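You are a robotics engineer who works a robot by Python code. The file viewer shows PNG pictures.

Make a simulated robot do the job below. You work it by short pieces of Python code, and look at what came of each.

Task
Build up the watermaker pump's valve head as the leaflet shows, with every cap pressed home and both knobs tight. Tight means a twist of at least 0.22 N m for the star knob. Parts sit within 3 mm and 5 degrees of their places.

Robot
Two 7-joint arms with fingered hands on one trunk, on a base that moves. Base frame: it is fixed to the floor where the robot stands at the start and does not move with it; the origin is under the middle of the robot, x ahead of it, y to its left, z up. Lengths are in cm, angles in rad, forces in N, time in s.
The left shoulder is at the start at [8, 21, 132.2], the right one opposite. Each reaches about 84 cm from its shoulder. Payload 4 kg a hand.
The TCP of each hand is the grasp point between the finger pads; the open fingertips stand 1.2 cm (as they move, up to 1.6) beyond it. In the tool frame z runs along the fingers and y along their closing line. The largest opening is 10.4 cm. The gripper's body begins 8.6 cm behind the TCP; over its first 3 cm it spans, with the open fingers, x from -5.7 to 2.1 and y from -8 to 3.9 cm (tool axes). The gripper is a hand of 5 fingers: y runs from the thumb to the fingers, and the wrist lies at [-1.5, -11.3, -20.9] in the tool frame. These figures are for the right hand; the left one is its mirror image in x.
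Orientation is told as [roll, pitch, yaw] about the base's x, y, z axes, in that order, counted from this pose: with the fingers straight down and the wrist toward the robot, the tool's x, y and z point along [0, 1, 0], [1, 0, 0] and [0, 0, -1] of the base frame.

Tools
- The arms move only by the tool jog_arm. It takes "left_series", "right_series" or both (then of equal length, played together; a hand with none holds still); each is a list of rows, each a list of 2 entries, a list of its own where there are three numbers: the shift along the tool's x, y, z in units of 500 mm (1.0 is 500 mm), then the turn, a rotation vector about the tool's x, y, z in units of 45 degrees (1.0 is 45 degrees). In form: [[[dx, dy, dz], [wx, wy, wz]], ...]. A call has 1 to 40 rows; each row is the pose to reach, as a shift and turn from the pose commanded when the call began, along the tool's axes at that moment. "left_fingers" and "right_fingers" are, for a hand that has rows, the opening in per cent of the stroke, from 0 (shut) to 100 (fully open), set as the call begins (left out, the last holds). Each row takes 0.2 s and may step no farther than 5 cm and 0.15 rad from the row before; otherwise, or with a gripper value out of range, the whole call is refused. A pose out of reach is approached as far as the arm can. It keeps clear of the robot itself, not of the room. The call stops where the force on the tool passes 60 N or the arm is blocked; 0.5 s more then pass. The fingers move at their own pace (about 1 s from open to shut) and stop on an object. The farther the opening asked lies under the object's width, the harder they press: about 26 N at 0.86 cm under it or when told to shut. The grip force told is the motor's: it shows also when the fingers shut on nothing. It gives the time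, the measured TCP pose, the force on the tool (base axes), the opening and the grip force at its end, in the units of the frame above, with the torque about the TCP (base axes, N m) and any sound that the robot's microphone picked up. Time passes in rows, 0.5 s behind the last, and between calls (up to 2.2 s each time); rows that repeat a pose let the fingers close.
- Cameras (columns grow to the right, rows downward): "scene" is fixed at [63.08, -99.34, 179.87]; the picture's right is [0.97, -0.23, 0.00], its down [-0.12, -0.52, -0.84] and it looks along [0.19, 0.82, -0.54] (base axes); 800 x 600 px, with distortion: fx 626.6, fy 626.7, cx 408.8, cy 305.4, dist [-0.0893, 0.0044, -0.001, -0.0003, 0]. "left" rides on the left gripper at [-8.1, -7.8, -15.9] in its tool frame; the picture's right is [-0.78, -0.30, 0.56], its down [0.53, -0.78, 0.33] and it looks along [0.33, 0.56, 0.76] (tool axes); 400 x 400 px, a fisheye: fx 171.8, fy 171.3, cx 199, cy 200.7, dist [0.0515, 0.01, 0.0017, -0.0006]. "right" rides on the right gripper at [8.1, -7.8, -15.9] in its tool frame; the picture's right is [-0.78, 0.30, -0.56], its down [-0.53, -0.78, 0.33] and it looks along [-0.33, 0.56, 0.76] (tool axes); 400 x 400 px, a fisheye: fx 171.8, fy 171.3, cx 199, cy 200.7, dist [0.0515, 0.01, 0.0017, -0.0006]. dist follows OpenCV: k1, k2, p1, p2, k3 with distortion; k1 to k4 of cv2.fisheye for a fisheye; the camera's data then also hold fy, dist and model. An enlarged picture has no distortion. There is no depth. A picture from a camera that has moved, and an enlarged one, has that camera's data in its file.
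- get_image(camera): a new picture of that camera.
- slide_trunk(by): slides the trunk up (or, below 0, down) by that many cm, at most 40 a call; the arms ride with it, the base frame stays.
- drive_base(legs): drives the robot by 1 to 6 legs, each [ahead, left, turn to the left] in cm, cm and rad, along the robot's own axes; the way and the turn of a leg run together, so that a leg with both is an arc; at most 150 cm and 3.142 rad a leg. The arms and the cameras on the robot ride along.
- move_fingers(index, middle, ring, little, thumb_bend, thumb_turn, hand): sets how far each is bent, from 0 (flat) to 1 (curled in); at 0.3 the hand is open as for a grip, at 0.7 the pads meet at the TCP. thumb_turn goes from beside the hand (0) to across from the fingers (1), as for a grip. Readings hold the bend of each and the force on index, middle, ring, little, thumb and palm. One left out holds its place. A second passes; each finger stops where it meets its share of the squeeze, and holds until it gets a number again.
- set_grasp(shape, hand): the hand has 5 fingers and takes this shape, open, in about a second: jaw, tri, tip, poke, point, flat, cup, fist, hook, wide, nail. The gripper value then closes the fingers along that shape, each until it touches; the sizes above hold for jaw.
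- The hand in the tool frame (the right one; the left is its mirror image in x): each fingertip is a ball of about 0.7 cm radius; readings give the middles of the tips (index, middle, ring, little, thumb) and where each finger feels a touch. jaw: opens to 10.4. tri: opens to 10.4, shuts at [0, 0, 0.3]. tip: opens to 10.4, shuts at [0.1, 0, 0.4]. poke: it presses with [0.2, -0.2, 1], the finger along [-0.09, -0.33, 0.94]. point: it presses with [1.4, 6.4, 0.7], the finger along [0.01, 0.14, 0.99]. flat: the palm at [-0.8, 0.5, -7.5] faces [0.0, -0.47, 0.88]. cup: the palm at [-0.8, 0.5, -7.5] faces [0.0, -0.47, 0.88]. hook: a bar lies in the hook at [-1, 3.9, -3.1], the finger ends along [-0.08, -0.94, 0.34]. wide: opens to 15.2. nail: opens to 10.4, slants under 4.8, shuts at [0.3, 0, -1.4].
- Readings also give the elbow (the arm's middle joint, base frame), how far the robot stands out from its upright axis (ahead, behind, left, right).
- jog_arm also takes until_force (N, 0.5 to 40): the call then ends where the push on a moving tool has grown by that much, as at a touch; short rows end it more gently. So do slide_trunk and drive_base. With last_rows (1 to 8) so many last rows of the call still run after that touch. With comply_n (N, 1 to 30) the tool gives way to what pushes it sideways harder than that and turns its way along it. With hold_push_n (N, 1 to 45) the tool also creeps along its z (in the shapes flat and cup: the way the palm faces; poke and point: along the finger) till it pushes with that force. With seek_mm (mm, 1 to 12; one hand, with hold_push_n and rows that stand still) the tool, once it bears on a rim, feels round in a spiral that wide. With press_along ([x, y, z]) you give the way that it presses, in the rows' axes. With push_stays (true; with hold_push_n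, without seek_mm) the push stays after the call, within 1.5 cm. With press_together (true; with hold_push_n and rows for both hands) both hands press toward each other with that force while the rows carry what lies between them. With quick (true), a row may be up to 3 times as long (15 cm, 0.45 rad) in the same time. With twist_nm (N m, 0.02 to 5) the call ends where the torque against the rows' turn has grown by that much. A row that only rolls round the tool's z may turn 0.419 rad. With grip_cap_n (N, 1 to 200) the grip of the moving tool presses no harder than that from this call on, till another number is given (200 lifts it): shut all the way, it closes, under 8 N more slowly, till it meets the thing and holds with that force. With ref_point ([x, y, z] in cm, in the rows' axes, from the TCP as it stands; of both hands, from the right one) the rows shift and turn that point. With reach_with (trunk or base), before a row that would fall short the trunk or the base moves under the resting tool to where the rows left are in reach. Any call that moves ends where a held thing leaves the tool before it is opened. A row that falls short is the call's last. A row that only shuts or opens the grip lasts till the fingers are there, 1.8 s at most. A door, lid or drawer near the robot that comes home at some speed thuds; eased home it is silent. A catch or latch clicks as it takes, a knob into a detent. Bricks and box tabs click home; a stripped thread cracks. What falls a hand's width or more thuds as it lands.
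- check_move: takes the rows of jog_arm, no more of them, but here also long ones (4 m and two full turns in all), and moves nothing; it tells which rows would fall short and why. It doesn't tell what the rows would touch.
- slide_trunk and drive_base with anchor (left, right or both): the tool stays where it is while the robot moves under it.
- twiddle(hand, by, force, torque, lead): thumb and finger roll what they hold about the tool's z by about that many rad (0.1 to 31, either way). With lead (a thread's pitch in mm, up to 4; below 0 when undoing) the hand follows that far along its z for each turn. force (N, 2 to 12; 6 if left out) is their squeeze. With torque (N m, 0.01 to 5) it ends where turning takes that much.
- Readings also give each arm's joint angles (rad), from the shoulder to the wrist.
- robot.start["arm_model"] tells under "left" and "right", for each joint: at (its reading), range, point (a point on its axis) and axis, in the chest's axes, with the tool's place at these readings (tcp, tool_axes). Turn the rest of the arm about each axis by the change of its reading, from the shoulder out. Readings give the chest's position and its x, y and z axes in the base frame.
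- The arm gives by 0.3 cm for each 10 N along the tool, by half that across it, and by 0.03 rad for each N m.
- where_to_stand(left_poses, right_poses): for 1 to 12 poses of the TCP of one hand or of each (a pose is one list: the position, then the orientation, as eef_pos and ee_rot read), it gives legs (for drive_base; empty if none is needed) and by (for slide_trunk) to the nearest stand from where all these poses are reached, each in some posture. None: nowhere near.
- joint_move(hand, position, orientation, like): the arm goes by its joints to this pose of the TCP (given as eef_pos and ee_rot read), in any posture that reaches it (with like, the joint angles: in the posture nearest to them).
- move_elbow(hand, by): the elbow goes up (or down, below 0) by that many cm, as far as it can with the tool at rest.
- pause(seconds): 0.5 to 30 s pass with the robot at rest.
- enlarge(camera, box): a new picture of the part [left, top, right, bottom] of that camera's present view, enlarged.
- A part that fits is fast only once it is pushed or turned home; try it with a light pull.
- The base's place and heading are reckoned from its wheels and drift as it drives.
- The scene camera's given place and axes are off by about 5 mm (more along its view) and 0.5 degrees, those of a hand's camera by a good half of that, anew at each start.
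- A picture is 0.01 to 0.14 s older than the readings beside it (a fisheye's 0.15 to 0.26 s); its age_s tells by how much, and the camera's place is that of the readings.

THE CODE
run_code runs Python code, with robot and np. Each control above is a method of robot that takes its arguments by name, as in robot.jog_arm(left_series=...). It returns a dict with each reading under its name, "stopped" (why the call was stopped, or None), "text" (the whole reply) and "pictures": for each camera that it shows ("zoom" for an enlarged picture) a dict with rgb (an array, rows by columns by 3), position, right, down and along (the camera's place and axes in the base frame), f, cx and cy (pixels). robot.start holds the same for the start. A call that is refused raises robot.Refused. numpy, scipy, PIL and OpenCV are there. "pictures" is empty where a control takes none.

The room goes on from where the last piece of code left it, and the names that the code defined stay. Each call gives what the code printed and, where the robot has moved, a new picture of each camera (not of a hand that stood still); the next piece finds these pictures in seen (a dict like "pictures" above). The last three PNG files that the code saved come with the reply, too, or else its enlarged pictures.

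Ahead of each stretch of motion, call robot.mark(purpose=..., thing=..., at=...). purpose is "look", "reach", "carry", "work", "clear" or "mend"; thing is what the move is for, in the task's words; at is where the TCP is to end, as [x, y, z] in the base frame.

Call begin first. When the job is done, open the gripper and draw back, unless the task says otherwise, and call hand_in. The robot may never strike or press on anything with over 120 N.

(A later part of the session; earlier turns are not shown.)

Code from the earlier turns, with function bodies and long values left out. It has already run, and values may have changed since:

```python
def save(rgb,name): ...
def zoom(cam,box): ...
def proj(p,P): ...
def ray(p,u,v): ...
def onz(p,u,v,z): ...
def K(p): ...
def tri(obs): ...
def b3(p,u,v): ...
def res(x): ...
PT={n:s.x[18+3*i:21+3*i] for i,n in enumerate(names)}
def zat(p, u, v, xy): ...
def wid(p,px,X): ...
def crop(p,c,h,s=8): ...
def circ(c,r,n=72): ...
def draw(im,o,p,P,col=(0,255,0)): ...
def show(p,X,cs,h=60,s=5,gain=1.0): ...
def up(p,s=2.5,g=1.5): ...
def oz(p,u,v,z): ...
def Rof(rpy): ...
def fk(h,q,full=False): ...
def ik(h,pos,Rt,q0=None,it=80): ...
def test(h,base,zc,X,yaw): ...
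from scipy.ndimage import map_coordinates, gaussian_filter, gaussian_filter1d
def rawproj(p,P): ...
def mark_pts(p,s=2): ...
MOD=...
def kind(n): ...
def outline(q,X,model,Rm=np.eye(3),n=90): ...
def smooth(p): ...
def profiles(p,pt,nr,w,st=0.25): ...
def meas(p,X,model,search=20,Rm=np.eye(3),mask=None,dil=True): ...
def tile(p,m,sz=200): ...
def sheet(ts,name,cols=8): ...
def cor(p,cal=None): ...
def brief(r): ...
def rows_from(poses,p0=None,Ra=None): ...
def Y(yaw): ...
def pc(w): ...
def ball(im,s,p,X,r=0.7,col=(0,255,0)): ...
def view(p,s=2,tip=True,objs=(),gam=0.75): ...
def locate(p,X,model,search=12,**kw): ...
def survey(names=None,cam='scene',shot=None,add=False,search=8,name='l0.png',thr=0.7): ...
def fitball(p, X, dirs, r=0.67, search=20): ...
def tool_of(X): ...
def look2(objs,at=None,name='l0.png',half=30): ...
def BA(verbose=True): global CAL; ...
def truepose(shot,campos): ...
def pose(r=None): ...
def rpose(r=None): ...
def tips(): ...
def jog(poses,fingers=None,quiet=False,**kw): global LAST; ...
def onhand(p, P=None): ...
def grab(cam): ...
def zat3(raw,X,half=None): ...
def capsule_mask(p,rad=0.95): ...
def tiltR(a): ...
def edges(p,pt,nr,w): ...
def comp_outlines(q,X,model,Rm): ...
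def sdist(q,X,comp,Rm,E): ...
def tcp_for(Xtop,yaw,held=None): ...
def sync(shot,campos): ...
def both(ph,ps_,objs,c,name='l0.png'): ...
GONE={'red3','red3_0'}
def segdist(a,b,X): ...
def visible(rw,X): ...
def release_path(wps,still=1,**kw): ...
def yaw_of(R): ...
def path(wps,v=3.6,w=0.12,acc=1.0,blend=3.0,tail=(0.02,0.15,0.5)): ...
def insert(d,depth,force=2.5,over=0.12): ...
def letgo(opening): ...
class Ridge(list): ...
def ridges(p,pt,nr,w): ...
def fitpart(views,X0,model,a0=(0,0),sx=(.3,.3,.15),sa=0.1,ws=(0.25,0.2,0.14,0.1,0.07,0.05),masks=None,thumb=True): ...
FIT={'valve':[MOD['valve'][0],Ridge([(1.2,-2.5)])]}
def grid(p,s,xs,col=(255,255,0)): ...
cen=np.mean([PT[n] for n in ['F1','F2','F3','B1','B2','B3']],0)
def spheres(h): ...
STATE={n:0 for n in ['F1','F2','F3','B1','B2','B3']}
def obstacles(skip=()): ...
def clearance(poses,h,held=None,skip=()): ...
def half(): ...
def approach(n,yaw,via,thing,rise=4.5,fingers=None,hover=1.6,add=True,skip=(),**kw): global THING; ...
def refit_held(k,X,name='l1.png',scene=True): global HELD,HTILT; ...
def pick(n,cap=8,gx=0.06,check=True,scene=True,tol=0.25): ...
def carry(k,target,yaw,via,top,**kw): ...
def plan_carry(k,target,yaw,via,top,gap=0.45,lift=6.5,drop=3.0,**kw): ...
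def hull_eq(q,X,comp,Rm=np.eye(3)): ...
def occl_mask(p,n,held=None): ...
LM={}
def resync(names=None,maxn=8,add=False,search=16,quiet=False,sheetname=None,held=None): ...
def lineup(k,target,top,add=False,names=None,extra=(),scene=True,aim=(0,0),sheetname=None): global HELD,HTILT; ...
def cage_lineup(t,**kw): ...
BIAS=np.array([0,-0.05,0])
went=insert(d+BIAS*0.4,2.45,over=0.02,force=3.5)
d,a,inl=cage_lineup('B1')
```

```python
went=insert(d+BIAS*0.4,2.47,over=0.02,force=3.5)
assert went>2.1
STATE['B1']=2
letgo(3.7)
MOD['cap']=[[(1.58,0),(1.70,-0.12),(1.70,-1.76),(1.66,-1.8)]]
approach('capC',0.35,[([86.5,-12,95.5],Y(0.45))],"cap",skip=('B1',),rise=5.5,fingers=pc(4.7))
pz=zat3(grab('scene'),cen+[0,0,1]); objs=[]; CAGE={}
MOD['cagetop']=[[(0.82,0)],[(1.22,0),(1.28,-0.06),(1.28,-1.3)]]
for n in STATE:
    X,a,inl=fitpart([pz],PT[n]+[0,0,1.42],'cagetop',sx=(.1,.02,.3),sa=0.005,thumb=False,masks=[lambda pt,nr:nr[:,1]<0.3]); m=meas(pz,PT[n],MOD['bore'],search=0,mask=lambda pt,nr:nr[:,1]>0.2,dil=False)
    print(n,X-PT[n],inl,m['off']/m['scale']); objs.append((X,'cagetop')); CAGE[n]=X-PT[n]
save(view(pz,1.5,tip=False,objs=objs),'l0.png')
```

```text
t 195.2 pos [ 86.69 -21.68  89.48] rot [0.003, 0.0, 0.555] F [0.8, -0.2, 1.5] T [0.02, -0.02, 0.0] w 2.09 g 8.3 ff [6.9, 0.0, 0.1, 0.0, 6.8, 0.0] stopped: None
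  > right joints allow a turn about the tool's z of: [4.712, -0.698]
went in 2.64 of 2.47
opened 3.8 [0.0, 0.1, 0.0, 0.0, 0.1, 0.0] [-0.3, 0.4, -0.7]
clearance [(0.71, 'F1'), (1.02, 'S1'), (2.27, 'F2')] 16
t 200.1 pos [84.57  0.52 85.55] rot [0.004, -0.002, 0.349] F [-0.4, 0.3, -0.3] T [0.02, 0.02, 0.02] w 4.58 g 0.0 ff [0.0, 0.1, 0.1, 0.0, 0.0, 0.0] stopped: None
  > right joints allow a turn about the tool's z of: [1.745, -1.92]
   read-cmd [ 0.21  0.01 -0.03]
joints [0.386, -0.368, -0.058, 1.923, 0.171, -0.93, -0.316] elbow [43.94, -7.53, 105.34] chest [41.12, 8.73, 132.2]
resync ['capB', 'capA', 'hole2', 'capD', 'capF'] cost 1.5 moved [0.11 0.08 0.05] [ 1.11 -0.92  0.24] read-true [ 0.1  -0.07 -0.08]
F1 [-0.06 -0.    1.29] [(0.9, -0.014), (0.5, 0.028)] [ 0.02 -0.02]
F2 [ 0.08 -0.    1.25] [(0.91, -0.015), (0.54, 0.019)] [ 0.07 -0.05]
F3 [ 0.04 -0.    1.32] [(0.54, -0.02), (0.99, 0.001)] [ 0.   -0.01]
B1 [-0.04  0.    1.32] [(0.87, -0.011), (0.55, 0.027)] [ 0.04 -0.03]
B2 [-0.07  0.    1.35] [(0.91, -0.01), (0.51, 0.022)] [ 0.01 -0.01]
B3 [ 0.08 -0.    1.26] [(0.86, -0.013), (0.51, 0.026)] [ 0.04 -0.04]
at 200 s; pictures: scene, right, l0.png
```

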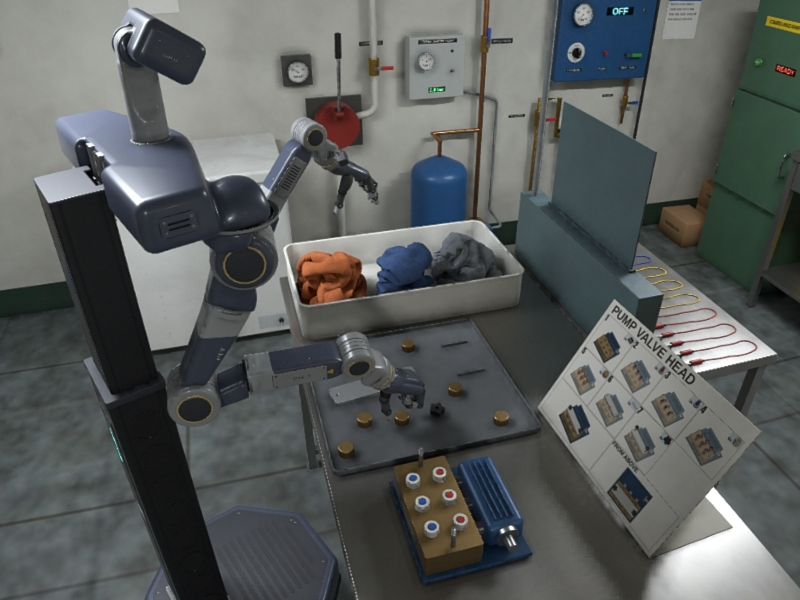

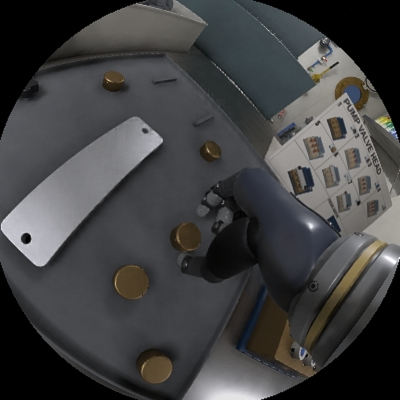

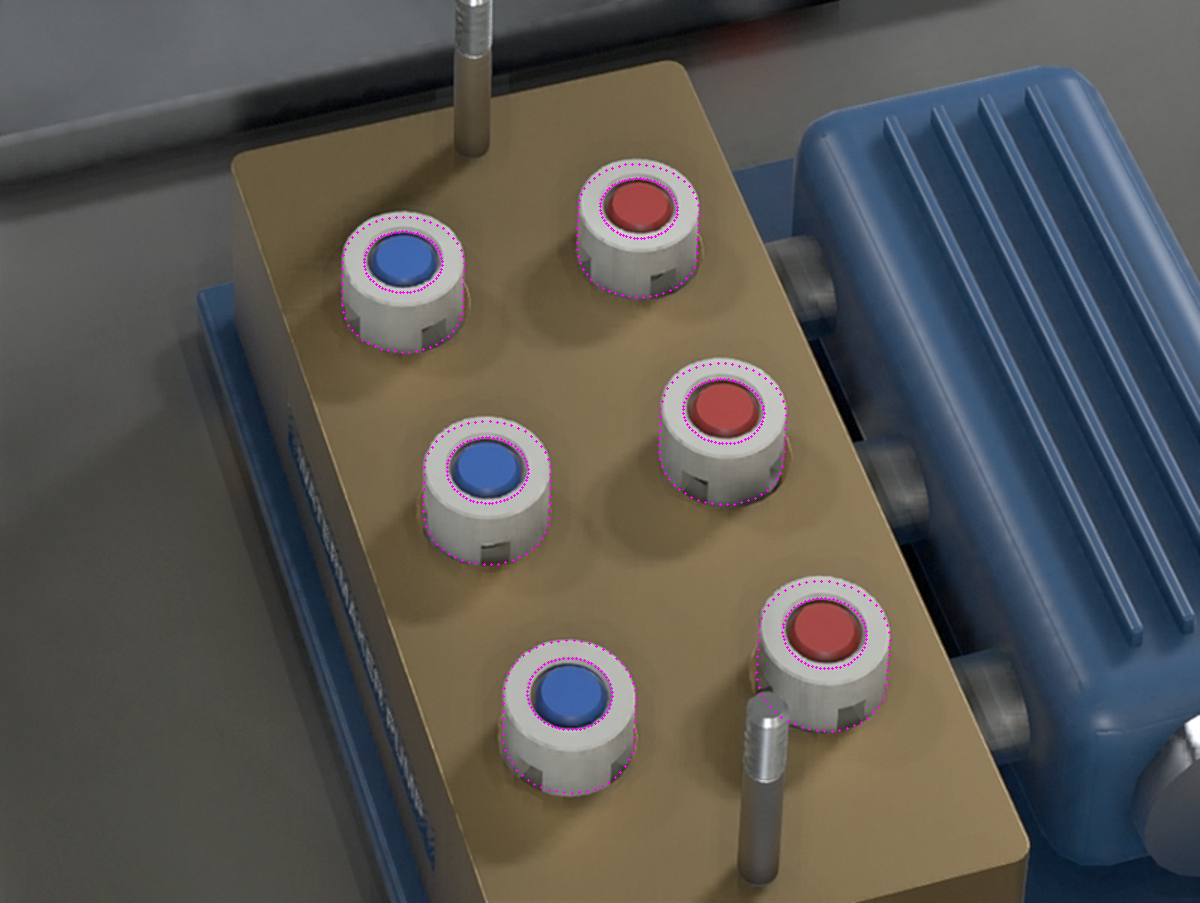

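```python
MOD['cagetop']=[[(1.22,0),(1.28,-0.06),(1.28,-1.38)]]
for n in STATE:
    X,a,inl=fitpart([pz],PT[n]+[0,0,1.40],'cagetop',sx=(.1,.1,.005),sa=0.002,thumb=False,masks=[lambda pt,nr:nr[:,1]<0.25]); CAGE[n]=X-PT[n]; print(n,CAGE[n],inl)
    PT['g'+n]=X; LM['g'+n]='cagetop'
def cap_lineup(t,**kw):
    GONE.add('g'+t)
    d,a,inl=lineup('cap',t,1.40,aim=CAGE[t][:2]*0.7,extra=[(PT[t]+CAGE[t],'cagetop')],**kw); return d,a,inl
pick('capC',cap=12,gx=0.0)
carry('cap','F1',0.3,[([80,-13,96.5],Y(0.32))],1.40,gap=0.45,lift=9,drop=4.5)
d,a,inl=cap_lineup('F1',sheetname='l2.png')
```

```text
F1 [-0.05  0.05  1.4 ] [(1.0, 0.0)]
F2 [ 0.07 -0.01  1.4 ] [(0.97, 0.0)]
F3 [ 0.01 -0.04  1.4 ] [(1.0, -0.0)]
B1 [-0.02  0.07  1.4 ] [(1.0, 0.001)]
B2 [-0.05  0.09  1.4 ] [(0.97, 0.001)]
B3 [0.07 0.01 1.4 ] [(0.97, -0.001)]
capC seen off [0.02 0.   0.  ] 0.96
t 202.5 pos [84.32  0.51 83.88] rot [0.004, -0.002, 0.349] F [0.5, -0.2, 0.0] T [0.04, -0.03, -0.01] w 2.88 g 11.9 ff [9.1, 0.0, 0.1, 0.1, 9.0, 0.1] stopped: None
  > right joints allow a turn about the tool's z of: [0.349, -1.92]
   read-cmd [-0.05 -0.   -0.1 ]
tips [0.05, 2.05, 0.41] [-0.01, -2.17, 0.29]
resync ['capB', 'hole2', 'capD', 'capF'] cost 1.0 moved [-0.02  0.03  0.03] [ 0.84 -0.52 -0.04] read-true [-0.03 -0.03 -0.13]
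held at [-0.05 -0.   -0.35] tilt [ 0.31 -0.33] [(1.0, -0.004), (0.59, 0.003)]
clearance [(1.44, 'S1'), (1.61, 'B1'), (2.47, 'knob1')] 17
every row is in reach
t 206.1 pos [ 81.43 -22.    91.57] rot [0.002, 0.001, 0.298] F [-0.2, 0.3, -0.3] T [0.04, 0.02, 0.02] w 2.88 g 12.0 ff [11.6, 0.0, 0.1, 0.0, 11.5, 0.0] stopped: None
  > right joints allow a turn about the tool's z of: [2.269, -0.524]
   read-cmd [-0.11  0.01 -0.03]
joints [0.639, -0.098, 0.7, 1.911, 0.66, -1.564, -1.107] elbow [52.69, -4.79, 103.11] chest [41.14, 8.68, 132.2]
resync ['capA', 'capB', 'knob1', 'capE', 'capD'] cost 1.0 moved [-0.05  0.02 -0.06] [-0.56  0.66 -0.68] read-true [-0.05 -0.01  0.03]
held [-0.13 -0.18 -0.44] tilt [ 2.66 -0.2 ] [(0.86, 0.0), (0.84, 0.001)] to go [ 0.17  0.07 -0.49]
at 206 s; pictures: scene, right, l1.png, l2.png, l0.png
```

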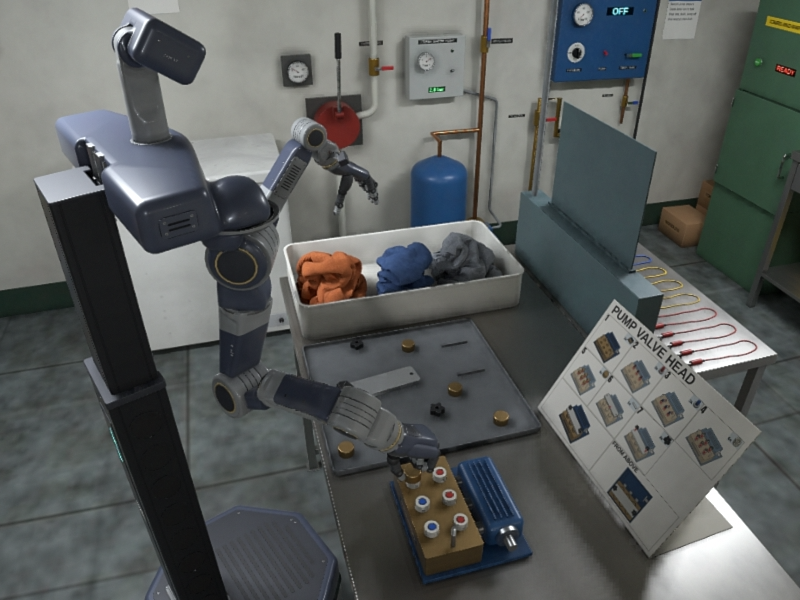

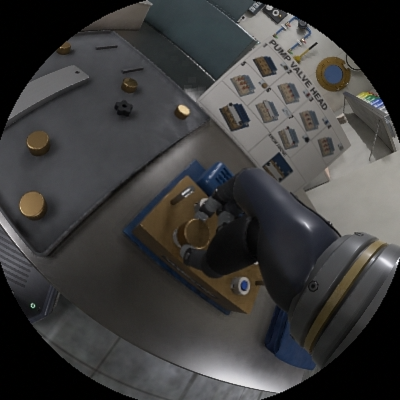

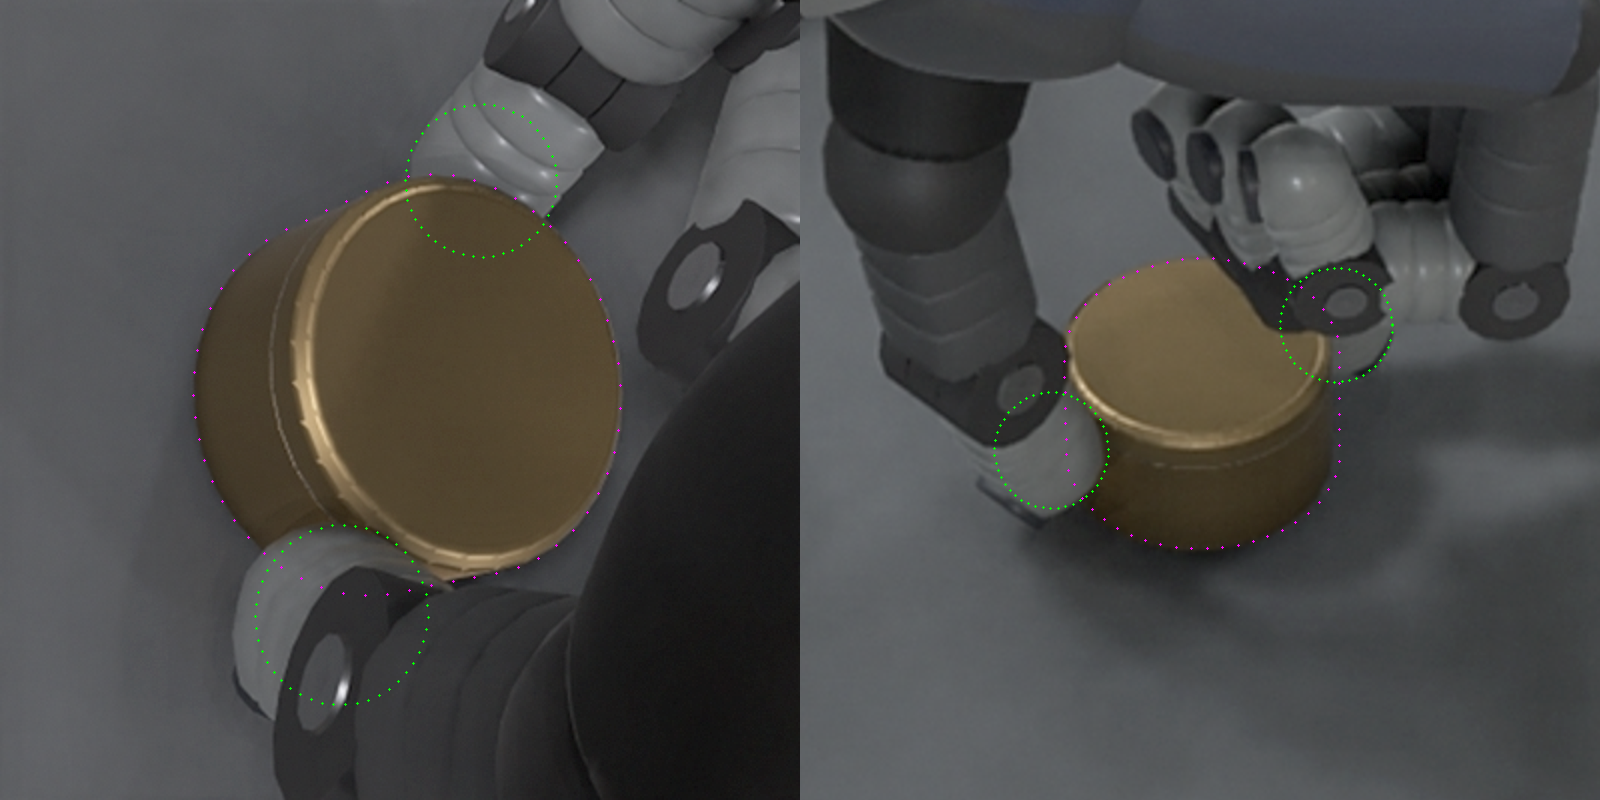

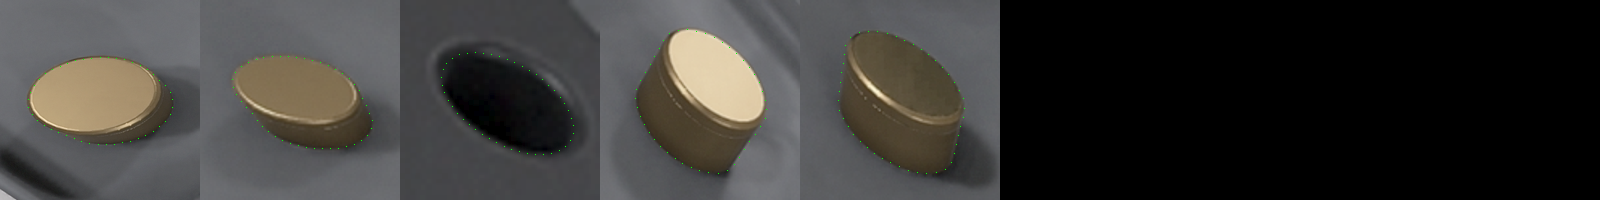

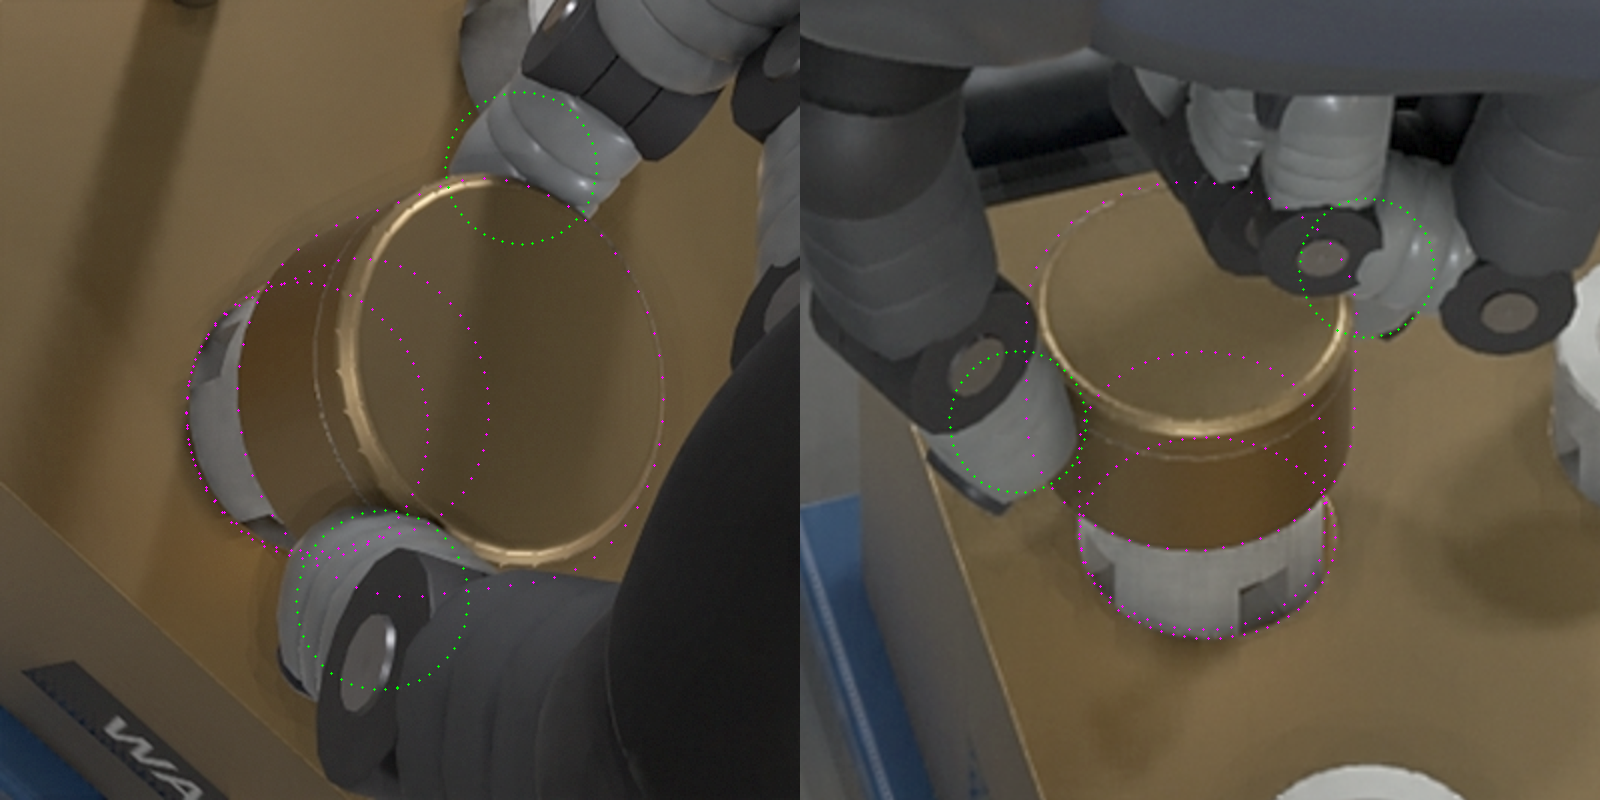

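```python
# calibrate the cap's shape on caps standing on the tray
rw=grab('right'); srw=grab('scene')
for n in ['capB','capE','capA']:
    v=[zat3(rw,PT[n]-[0,0,1],30),zat3(srw,PT[n]-[0,0,1])]
    for mod in ([Ridge([(1.61,-0.04)]),[(1.67,-0.5),(1.67,-1.77),(1.64,-1.8)]],):
        X,a,inl=fitpart(v,PT[n],mod,sx=(.1,.1,.1),sa=0.01,thumb=False); print(n,X-PT[n],a*57.3,inl)
FIT['cap']=[Ridge([(1.61,-0.04)]),[(1.67,-0.5),(1.67,-1.77),(1.64,-1.8)]]
MOD['cap']=[[(1.58,0),(1.69,-0.12),(1.69,-0.45),(1.67,-1.77),(1.64,-1.8)]]
HELD=np.array([-0.05,-0.05,-0.35]); HTILT=np.zeros(3)
d,a,inl=cap_lineup('F1')
```

```text
capB [ 0.05  0.03 -0.02] [-0.4   0.47] [(0.07, -0.069), (0.82, 0.009), (0.08, -0.021), (0.18, -0.0)]
capE [ 0.01 -0.   -0.02] [0.19 0.41] [(0.68, -0.0), (0.96, 0.001), (0.4, -0.009), (0.99, 0.0)]
capA [ 0.02  0.03 -0.06] [-0.28  0.53] [(0.36, -0.023), (0.97, 0.003), (0.22, -0.009), (0.97, -0.006)]
resync ['capA', 'capB', 'knob1', 'capE', 'capD'] cost 0.9 moved [-0.01  0.01  0.01] [-0.32  0.16 -0.3 ] read-true [-0.05 -0.02  0.01]
held [-0.12 -0.14 -0.38] tilt [1.36 0.55] [(0.38, 0.003), (0.96, 0.004), (0.34, -0.007), (1.0, 0.005)] to go [ 0.16  0.07 -0.43]
at 206 s; pictures: l0.png
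```

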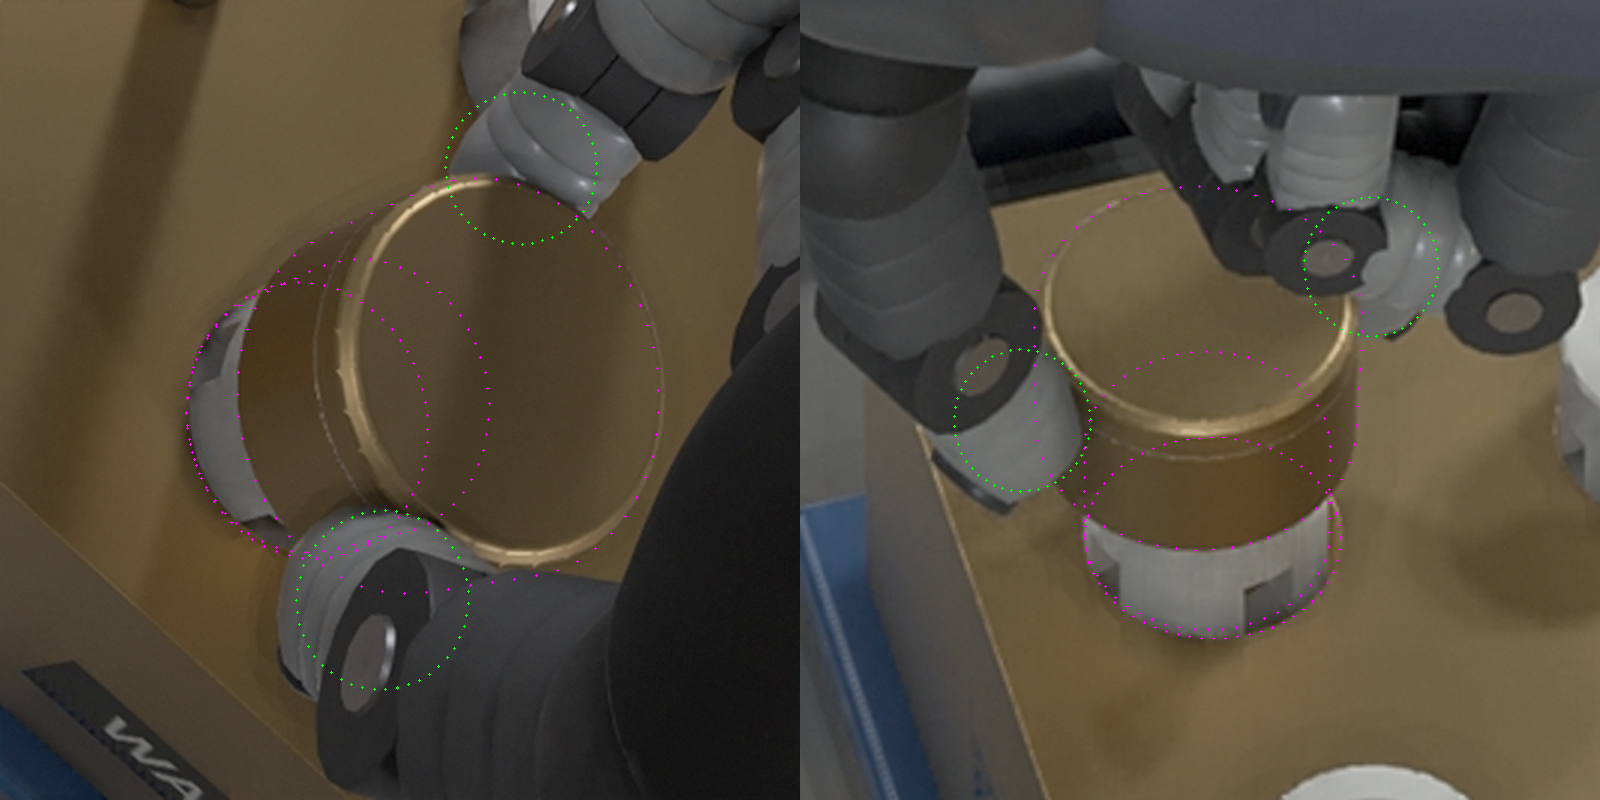

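```python
def ridges(p,pt,nr,w):
    st=0.25; s=np.arange(-w-5,w+5+1e-6,st); xy=pt[:,None,:]+nr[:,None,:]*s[None,:,None]; im=smooth(p).mean(-1)
    v=map_coordinates(im,[xy[...,1],xy[...,0]],order=1,mode='nearest'); g=-gaussian_filter1d(v,1.3/st,axis=1,order=2)/st**2
    gi=(g*np.exp(-0.5*(s/w)**2)*(np.abs(s)<=w)).argmax(1); gm=g[np.arange(len(g)),gi]; ok=(gm>0.8)&(np.abs(s[gi])<w-st)
    return (pt+nr*s[gi][:,None])[ok],np.minimum(gm[ok],3)/3
HELD=np.array([-0.05,-0.05,-0.35]); HTILT=np.zeros(3)
d,a,inl=cap_lineup('F1')
assert np.linalg.norm(d[:2]-[0.13,0.06])<0.07
went=insert(d+BIAS*0.4,1.4,over=0.0,force=8)
resync(held='cap')
Xh=pose()[0]+pose()[1]@HELD
ph,ps2=look2([(Xh,'cap')],at=Xh-[0,0,1.2],name='l1.png'); print(Xh-PT['F1'])
```

```text
resync ['capA', 'capB', 'knob1', 'capE', 'capD'] cost 0.8 moved [0.   0.   0.01] [-0.27  0.03 -0.03] read-true [-0.05 -0.02  0.01]
held [-0.13 -0.11 -0.38] tilt [1.8  1.92] [(0.58, -0.005), (0.98, 0.007), (0.3, -0.008), (1.0, 0.006)] to go [ 0.17  0.06 -0.44]
t 208.1 pos [ 81.62 -22.05  89.69] rot [0.002, -0.001, 0.298] F [-0.4, -0.6, -1.0] T [0.03, -0.01, 0.02] w 2.88 g 11.7 ff [11.3, 0.1, 0.0, 0.0, 11.4, 0.0] stopped: None
  > right joints allow a turn about the tool's z of: [2.443, -0.698]
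went in 1.43 of 1.4
resync ['capA', 'knob1', 'capE', 'capD'] cost 1.5 moved [ 0.03 -0.03  0.1 ] [ 0.84 -0.02 -1.16] read-true [-0.06 -0.08 -0.13]
[ 0.05 -0.07  1.89]
at 208 s; pictures: scene, right, l0.png, l1.png
```

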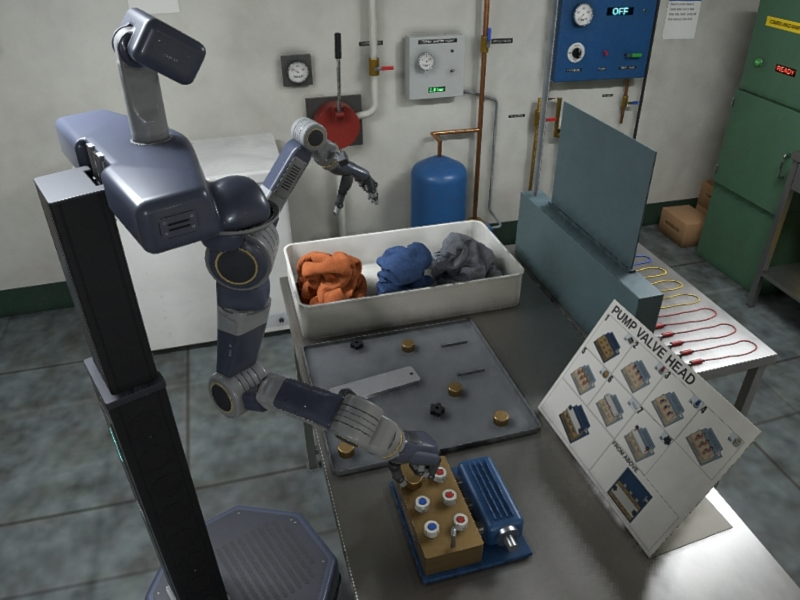

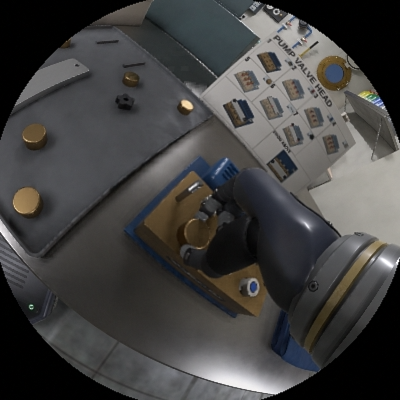

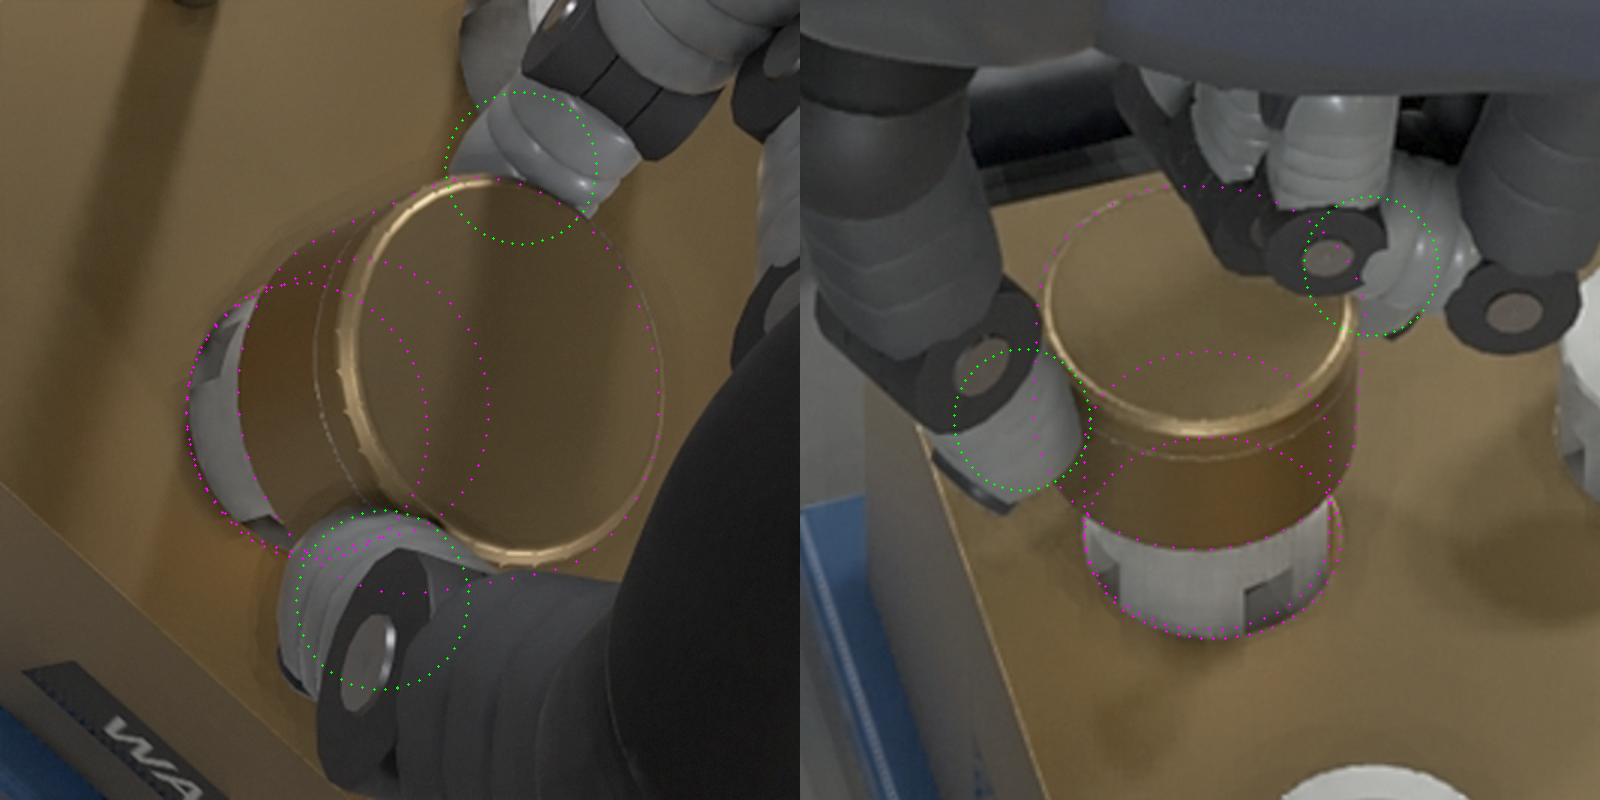

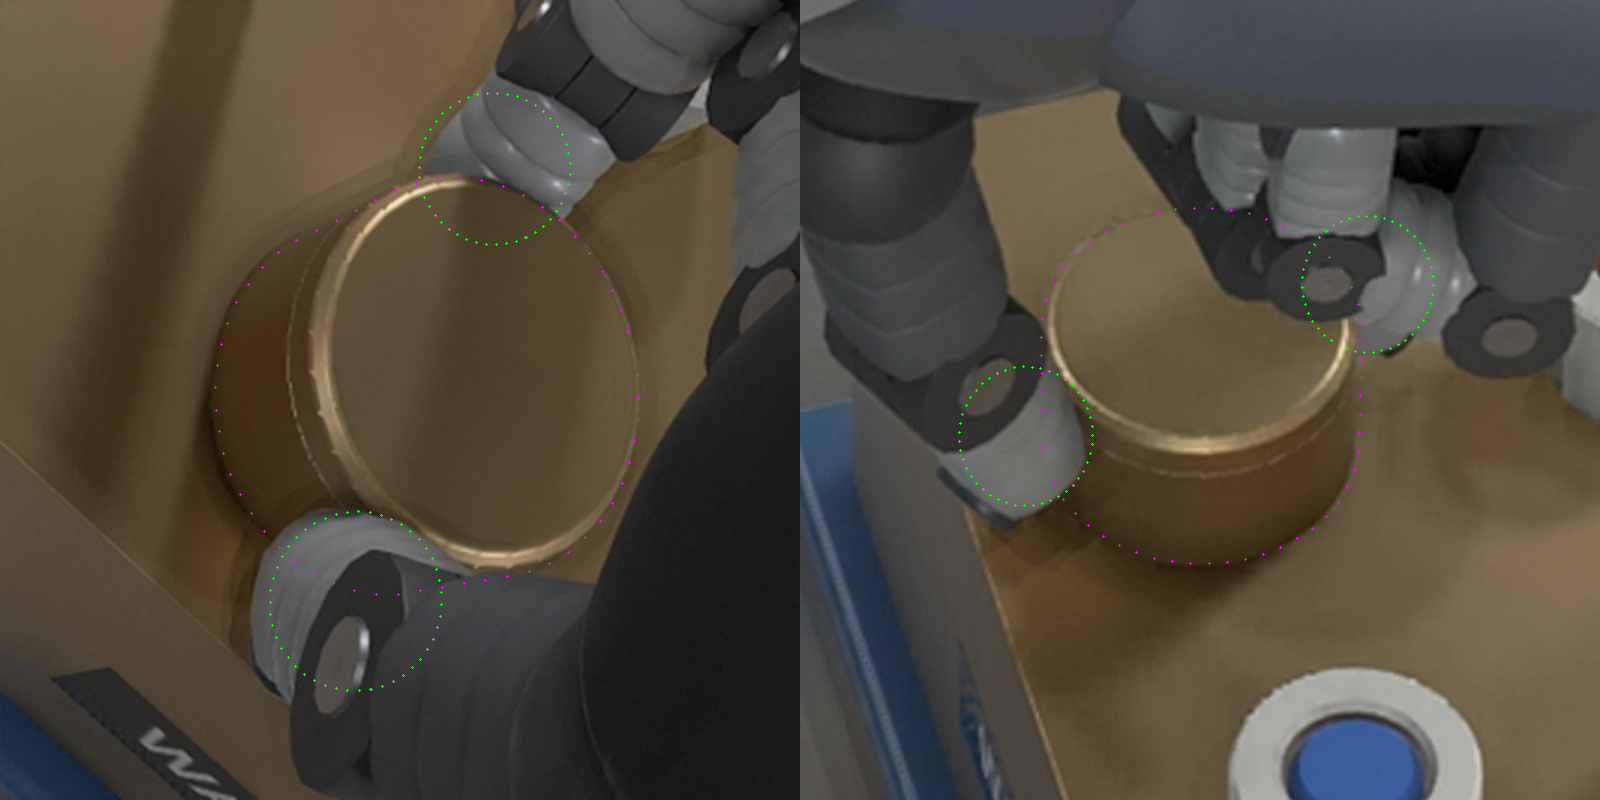

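```python
robot.mark(purpose="work",thing="cap",at=[float(v) for v in pose()[0]-[0,0,0.3]])
p0,R=pose()
r=jog([(p0-[0,0,z],R) for z in (0.15,0.3,0.45,0.6,0.75,0.9)],until_force=14)
print(r['text'])
resync(held='cap')
ph,ps2=look2([],at=PT['F1']+[0,0,0.7],name=None)
X,a,inl=fitpart([ph,ps2],PT['F1']+[0,0,1.85],'cap',sa=0.03); print(X-PT['F1'],a*57.3,inl,tool_of(X)); both(ph,ps2,[(X,'cap',tiltR(a))],X-[0,0,1])
```

```text
t 210.1 pos [ 81.75 -21.97  89.53] rot [-0.004, -0.009, 0.299] F [-0.8, -0.7, 4.1] T [0.04, -0.02, -0.03] w 2.81 g 11.5 ff [10.1, 0.1, 0.1, 0.0, 10.9, 0.0] stopped: stopped in row 6 (right hand): the force on the tool changed by as much as was asked; the commanded pose now lies on the row's line, as far along as the tool got
  > right joints allow a turn about the tool's z of: [2.443, -0.698]
  > heard: snap
  > stopped in row 6 (right hand): the force on the tool changed by as much as was asked; the commanded pose now lies on the row's line, as far along as the tool got
   read-cmd [0. 0. 0.]
t: 210.1
left_eef_pos: [83.52, 50.04, 112.27]
left_ee_rot: [0.001, 0.003, 0.431]
left_wrist_force: [0.8, -0.2, -0.1]
left_wrist_torque: [-0.01, 0.02, -0.02]
left_width: 10.37
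left_grasp_force: 0.0
left_shape: jaw
left_bend: [0.3, 0.3, 0.3, 0.3, 0.3, 0.97]
left_finger forces: [0.1, 0.1, 0.0, 0.0, 0.1, 0.0]
left_fingertips: [[-0.59, 5.81, 0.3], [1.18, 5.86, 0.38], [2.9, 5.94, 0.02], [4.28, 5.71, -1.88], [0.01, -5.87, 0.23]]
left_joint angles: [0.07, 0.749, -0.082, 1.702, 0.051, -1.803, 0.038]
left_elbow: [55.8, 40.18, 108.83]
right_eef_pos: [81.75, -21.97, 89.53]
right_ee_rot: [-0.004, -0.009, 0.299]
right_wrist_force: [-0.8, -0.7, 4.1]
right_wrist_torque: [0.04, -0.02, -0.03]
right_width: 2.81
right_grasp_force: 11.5
right_shape: tip
right_bend: [0.6, 1.0, 1.0, 1.0, 0.58, 1.0]
right_finger forces: [10.1, 0.1, 0.1, 0.0, 10.9, 0.0]
right_fingertips: [[0.08, 1.86, 0.35], [-0.91, -0.31, -5.9], [-2.56, -0.43, -6.61], [-3.68, -0.62, -7.05], [0.03, -2.19, 0.22]]
right_touch: [[0.02, 1.5, 0.34], -, -, -, [0.13, -1.67, 0.17]]
right_joint angles: [0.63, -0.124, 0.684, 1.862, 0.675, -1.485, -1.131]
right_elbow: [51.98, -4.96, 102.83]
right joints allow a turn about the tool's z of: [2.443, -0.698]
trunk travel left (down, up): [-69.8, 14.2]
robot x, y, heading: [40.97, 8.62, 0.435]
stands out: [63.6, 27.0, 27.9, 51.3]
chest position: [41.02, 8.74, 132.39]
chest axes: [[0.9087, 0.4174, -0.0014], [-0.4174, 0.9087, -0.0002], [0.0012, 0.0007, 1.0]]
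heard: snap
stopped in row 6 (right hand): the force on the tool changed by as much as was asked; the commanded pose now lies on the row's line, as far along as the tool got
resync ['knob1', 'capE', 'capD'] cost 0.4 moved [-0.03  0.04  0.05] [0.2  0.6  0.19] read-true [ 0.03 -0.04 -0.05]
[-0.02  0.01  1.85] [ 0.18 -0.8 ] [(0.66, 0.01), (0.98, 0.004), (0.35, -0.003), (0.82, 0.002)] [-0.06 -0.21 -0.57]
at 210 s; pictures: scene, l0.png
```

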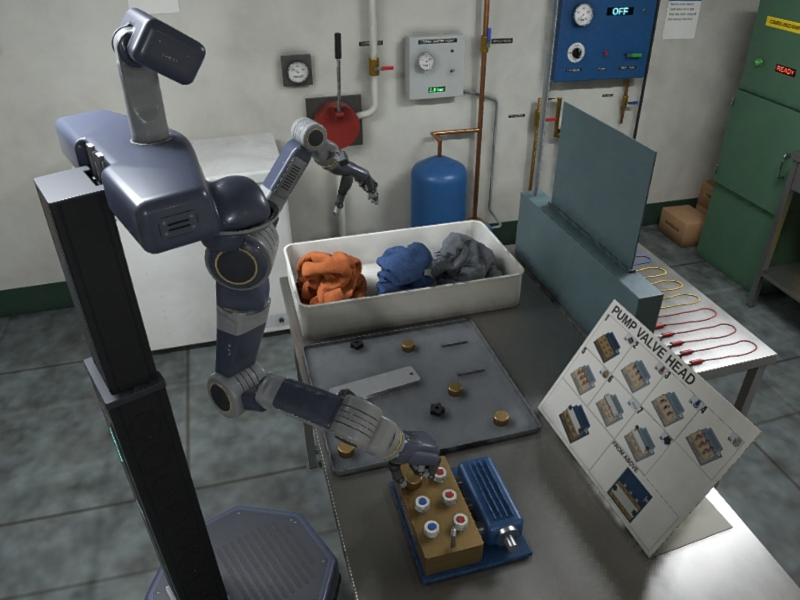

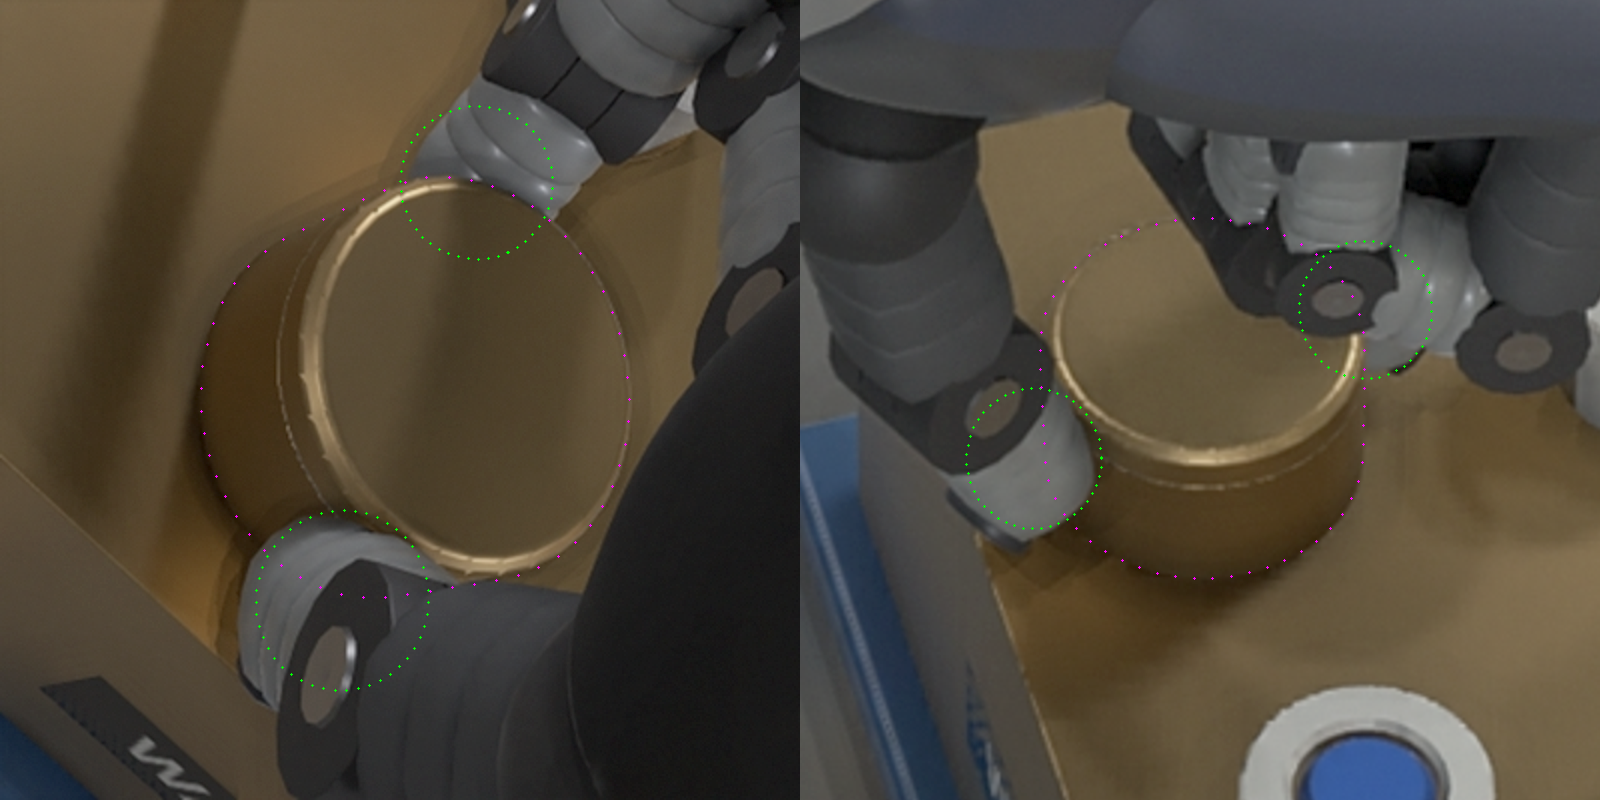

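```python
STATE['F1']=3
_S=dict(STATE)
for t,yaws in (('B3',(0.3,0.4,0.5)),('F3',(0.8,0.9,1.0)),('F2',(0.55,0.65,0.8)),('B2',(0.55,0.65,0.8)),('B1',(0.55,0.65,0.8))):
    print(t,[(y,clearance([(PT[t]+[0,0,1.25],Y(y))],2.75,skip=(t,))[0]) for y in yaws]); STATE[t]=3
STATE.update(_S)
print('F1 open',clearance([pose()],2.75,skip=('F1',)))
letgo(4.2)
approach('capE',0.2,[([88,-18,95.8],Y(0.28))],"cap",skip=('F1',),rise=6.2)
pick('capE',cap=12,gx=0.02)
carry('cap','B3',0.38,[([92,-22,94.8],Y(0.32))],1.40,gap=0.45,drop=3.0)
d,a,inl=cap_lineup('B3')
```

```text
B3 [(0.3, (-0.04, 'F3')), (0.4, (0.18, 'F3')), (0.5, (0.44, 'F3'))]
F3 [(0.8, (0.52, 'S2')), (0.9, (0.69, 'S2')), (1.0, (0.72, 'S2'))]
F2 [(0.55, (0.68, 'B2')), (0.65, (1.04, 'B2')), (0.8, (1.24, 'B1'))]
B2 [(0.55, (0.04, 'F2')), (0.65, (0.38, 'F2')), (0.8, (0.91, 'F2'))]
B1 [(0.55, (0.04, 'F1')), (0.65, (0.38, 'F1')), (0.8, (0.91, 'F1'))]
F1 open [(-0.16, 'B1'), (1.07, 'S1'), (2.99, 'F2')]
opened 4.26 [0.1, 0.0, 0.1, 0.0, 0.0, 0.0] [-0.4, -0.8, -0.6]
clearance [(0.15, 'B1'), (1.39, 'S1'), (3.49, 'F2')] 18
Traceback (most recent call last):
  File "code57", line 9, in <module>
    approach('capE',0.2,[([88,-18,95.8],Y(0.28))],"cap",skip=('F1',),rise=6.2)
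    ~~~~~~~~^^^^^^^^^^^^^^^^^^^^^^^^^^^^^^^^^^^^^^^^^^^^^^^^^^^^^^^^^^^^^^^^^^
  File "code38", line 11, in approach
    cl=clearance(pp,h,skip=(n,)+tuple(skip)); print('clearance',cl,len(pp)); assert cl[0][0]>0.25
                                                                                    ^^^^^^^^^^^^^
AssertionError
at 212 s; pictures: scene, right
```

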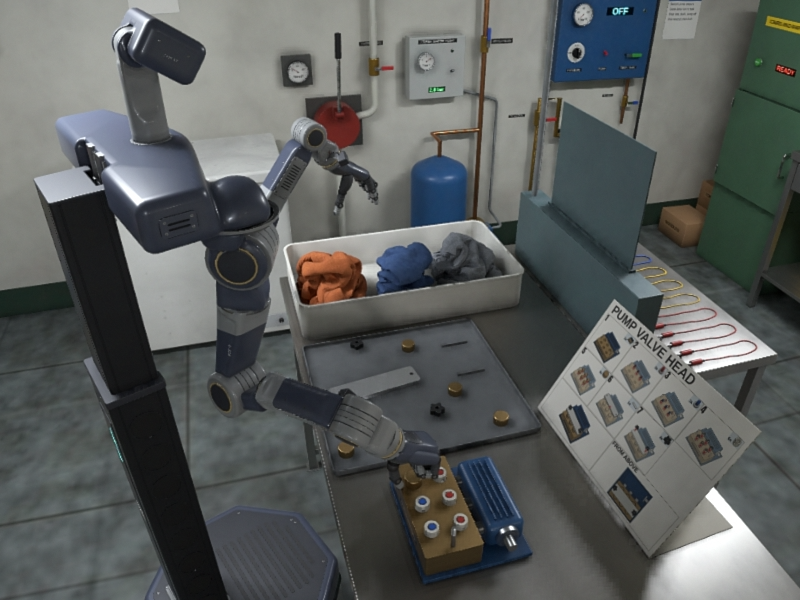

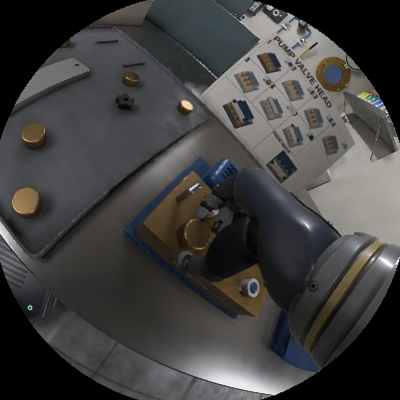

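```python
approach('capE',0.25,[([88,-18,95.8],Y(0.28))],"cap",skip=('F1','B1'),rise=6.2)
pick('capE',cap=12,gx=0.02)
carry('cap','B3',0.48,[([92,-22,94.8],Y(0.4))],1.40,gap=0.45,drop=3.0)
d,a,inl=cap_lineup('B3')
```

```text
clearance [(1.39, 'S1'), (3.49, 'F2'), (3.58, 'B2')] 18
t 216.2 pos [105.41  -4.66  85.23] rot [0.008, 0.007, 0.251] F [-0.2, -0.1, 0.5] T [-0.02, 0.0, 0.01] w 4.26 g 0.0 ff [0.0, 0.1, 0.0, 0.0, 0.0, 0.1] stopped: None
  > right joints allow a turn about the tool's z of: [2.269, -1.571]
   read-cmd [-0.14 -0.1  -0.35]
joints [0.237, 0.347, 0.347, 1.272, 0.161, -1.016, -0.459] elbow [64.96, -4.94, 103.45] chest [41.28, 8.75, 132.33]
resync ['capD', 'knob1'] cost 1.8 moved [-0.18 -0.11 -0.09] [ 0.05  0.63 -0.3 ] read-true [ 0.04  0.01 -0.26]
capE seen off [ 0.06 -0.02  0.  ] 0.92
t 218.8 pos [105.7   -4.61  83.79] rot [0.008, 0.006, 0.25] F [0.1, 0.4, 0.9] T [-0.04, 0.02, 0.0] w 2.9 g 12.4 ff [10.3, 0.0, 0.0, 0.0, 10.4, 0.0] stopped: None
  > right joints allow a turn about the tool's z of: [2.094, -1.396]
   read-cmd [ 0.08 -0.   -0.19]
tips [-0.01, 1.99, 0.32] [-0.07, -2.16, 0.23]
resync ['capD', 'knob1'] cost 0.5 moved [ 0.03 -0.01 -0.05] [0.18 0.08 0.53] read-true [ 0.05  0.01 -0.14]
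held at [ 0.03 -0.16 -0.43] tilt [0.78 0.04] [(0.35, -0.002), (0.98, -0.001), (0.31, -0.01), (0.96, -0.002)]
clearance [(1.09, 'S2'), (1.85, 'F3'), (2.7, 'B2')] 19
every row is in reach
t 222.8 pos [ 87.68 -33.02  91.33] rot [0.011, 0.007, 0.482] F [0.8, 1.4, -0.9] T [0.01, 0.03, 0.0] w 2.88 g 12.1 ff [10.1, 0.0, 0.0, 0.0, 10.3, 0.0] stopped: None
  > right joints allow a turn about the tool's z of: [4.538, -2.269]
   read-cmd [ 0.19 -0.08 -0.19]
joints [1.016, 0.461, 0.585, 1.381, 0.403, -1.784, -1.511] elbow [67.45, -12.81, 104.84] chest [41.12, 8.56, 132.29]
resync ['gF3', 'gB2', 'gF2', 'gB1', 'knob1', 'capD'] cost 4.5 moved [ 0.08 -0.04 -0.05] [ 1.59 -0.3  -5.96] read-true [ 0.11 -0.04 -0.15]
held [ 0.04 -0.15 -0.52] tilt [ 0.33 -0.58] [(0.57, 0.015), (1.0, 0.007), (0.33, -0.004), (1.0, -0.001)] to go [-0.07  0.05 -0.49]
at 223 s; pictures: scene, right, l1.png, l0.png
```

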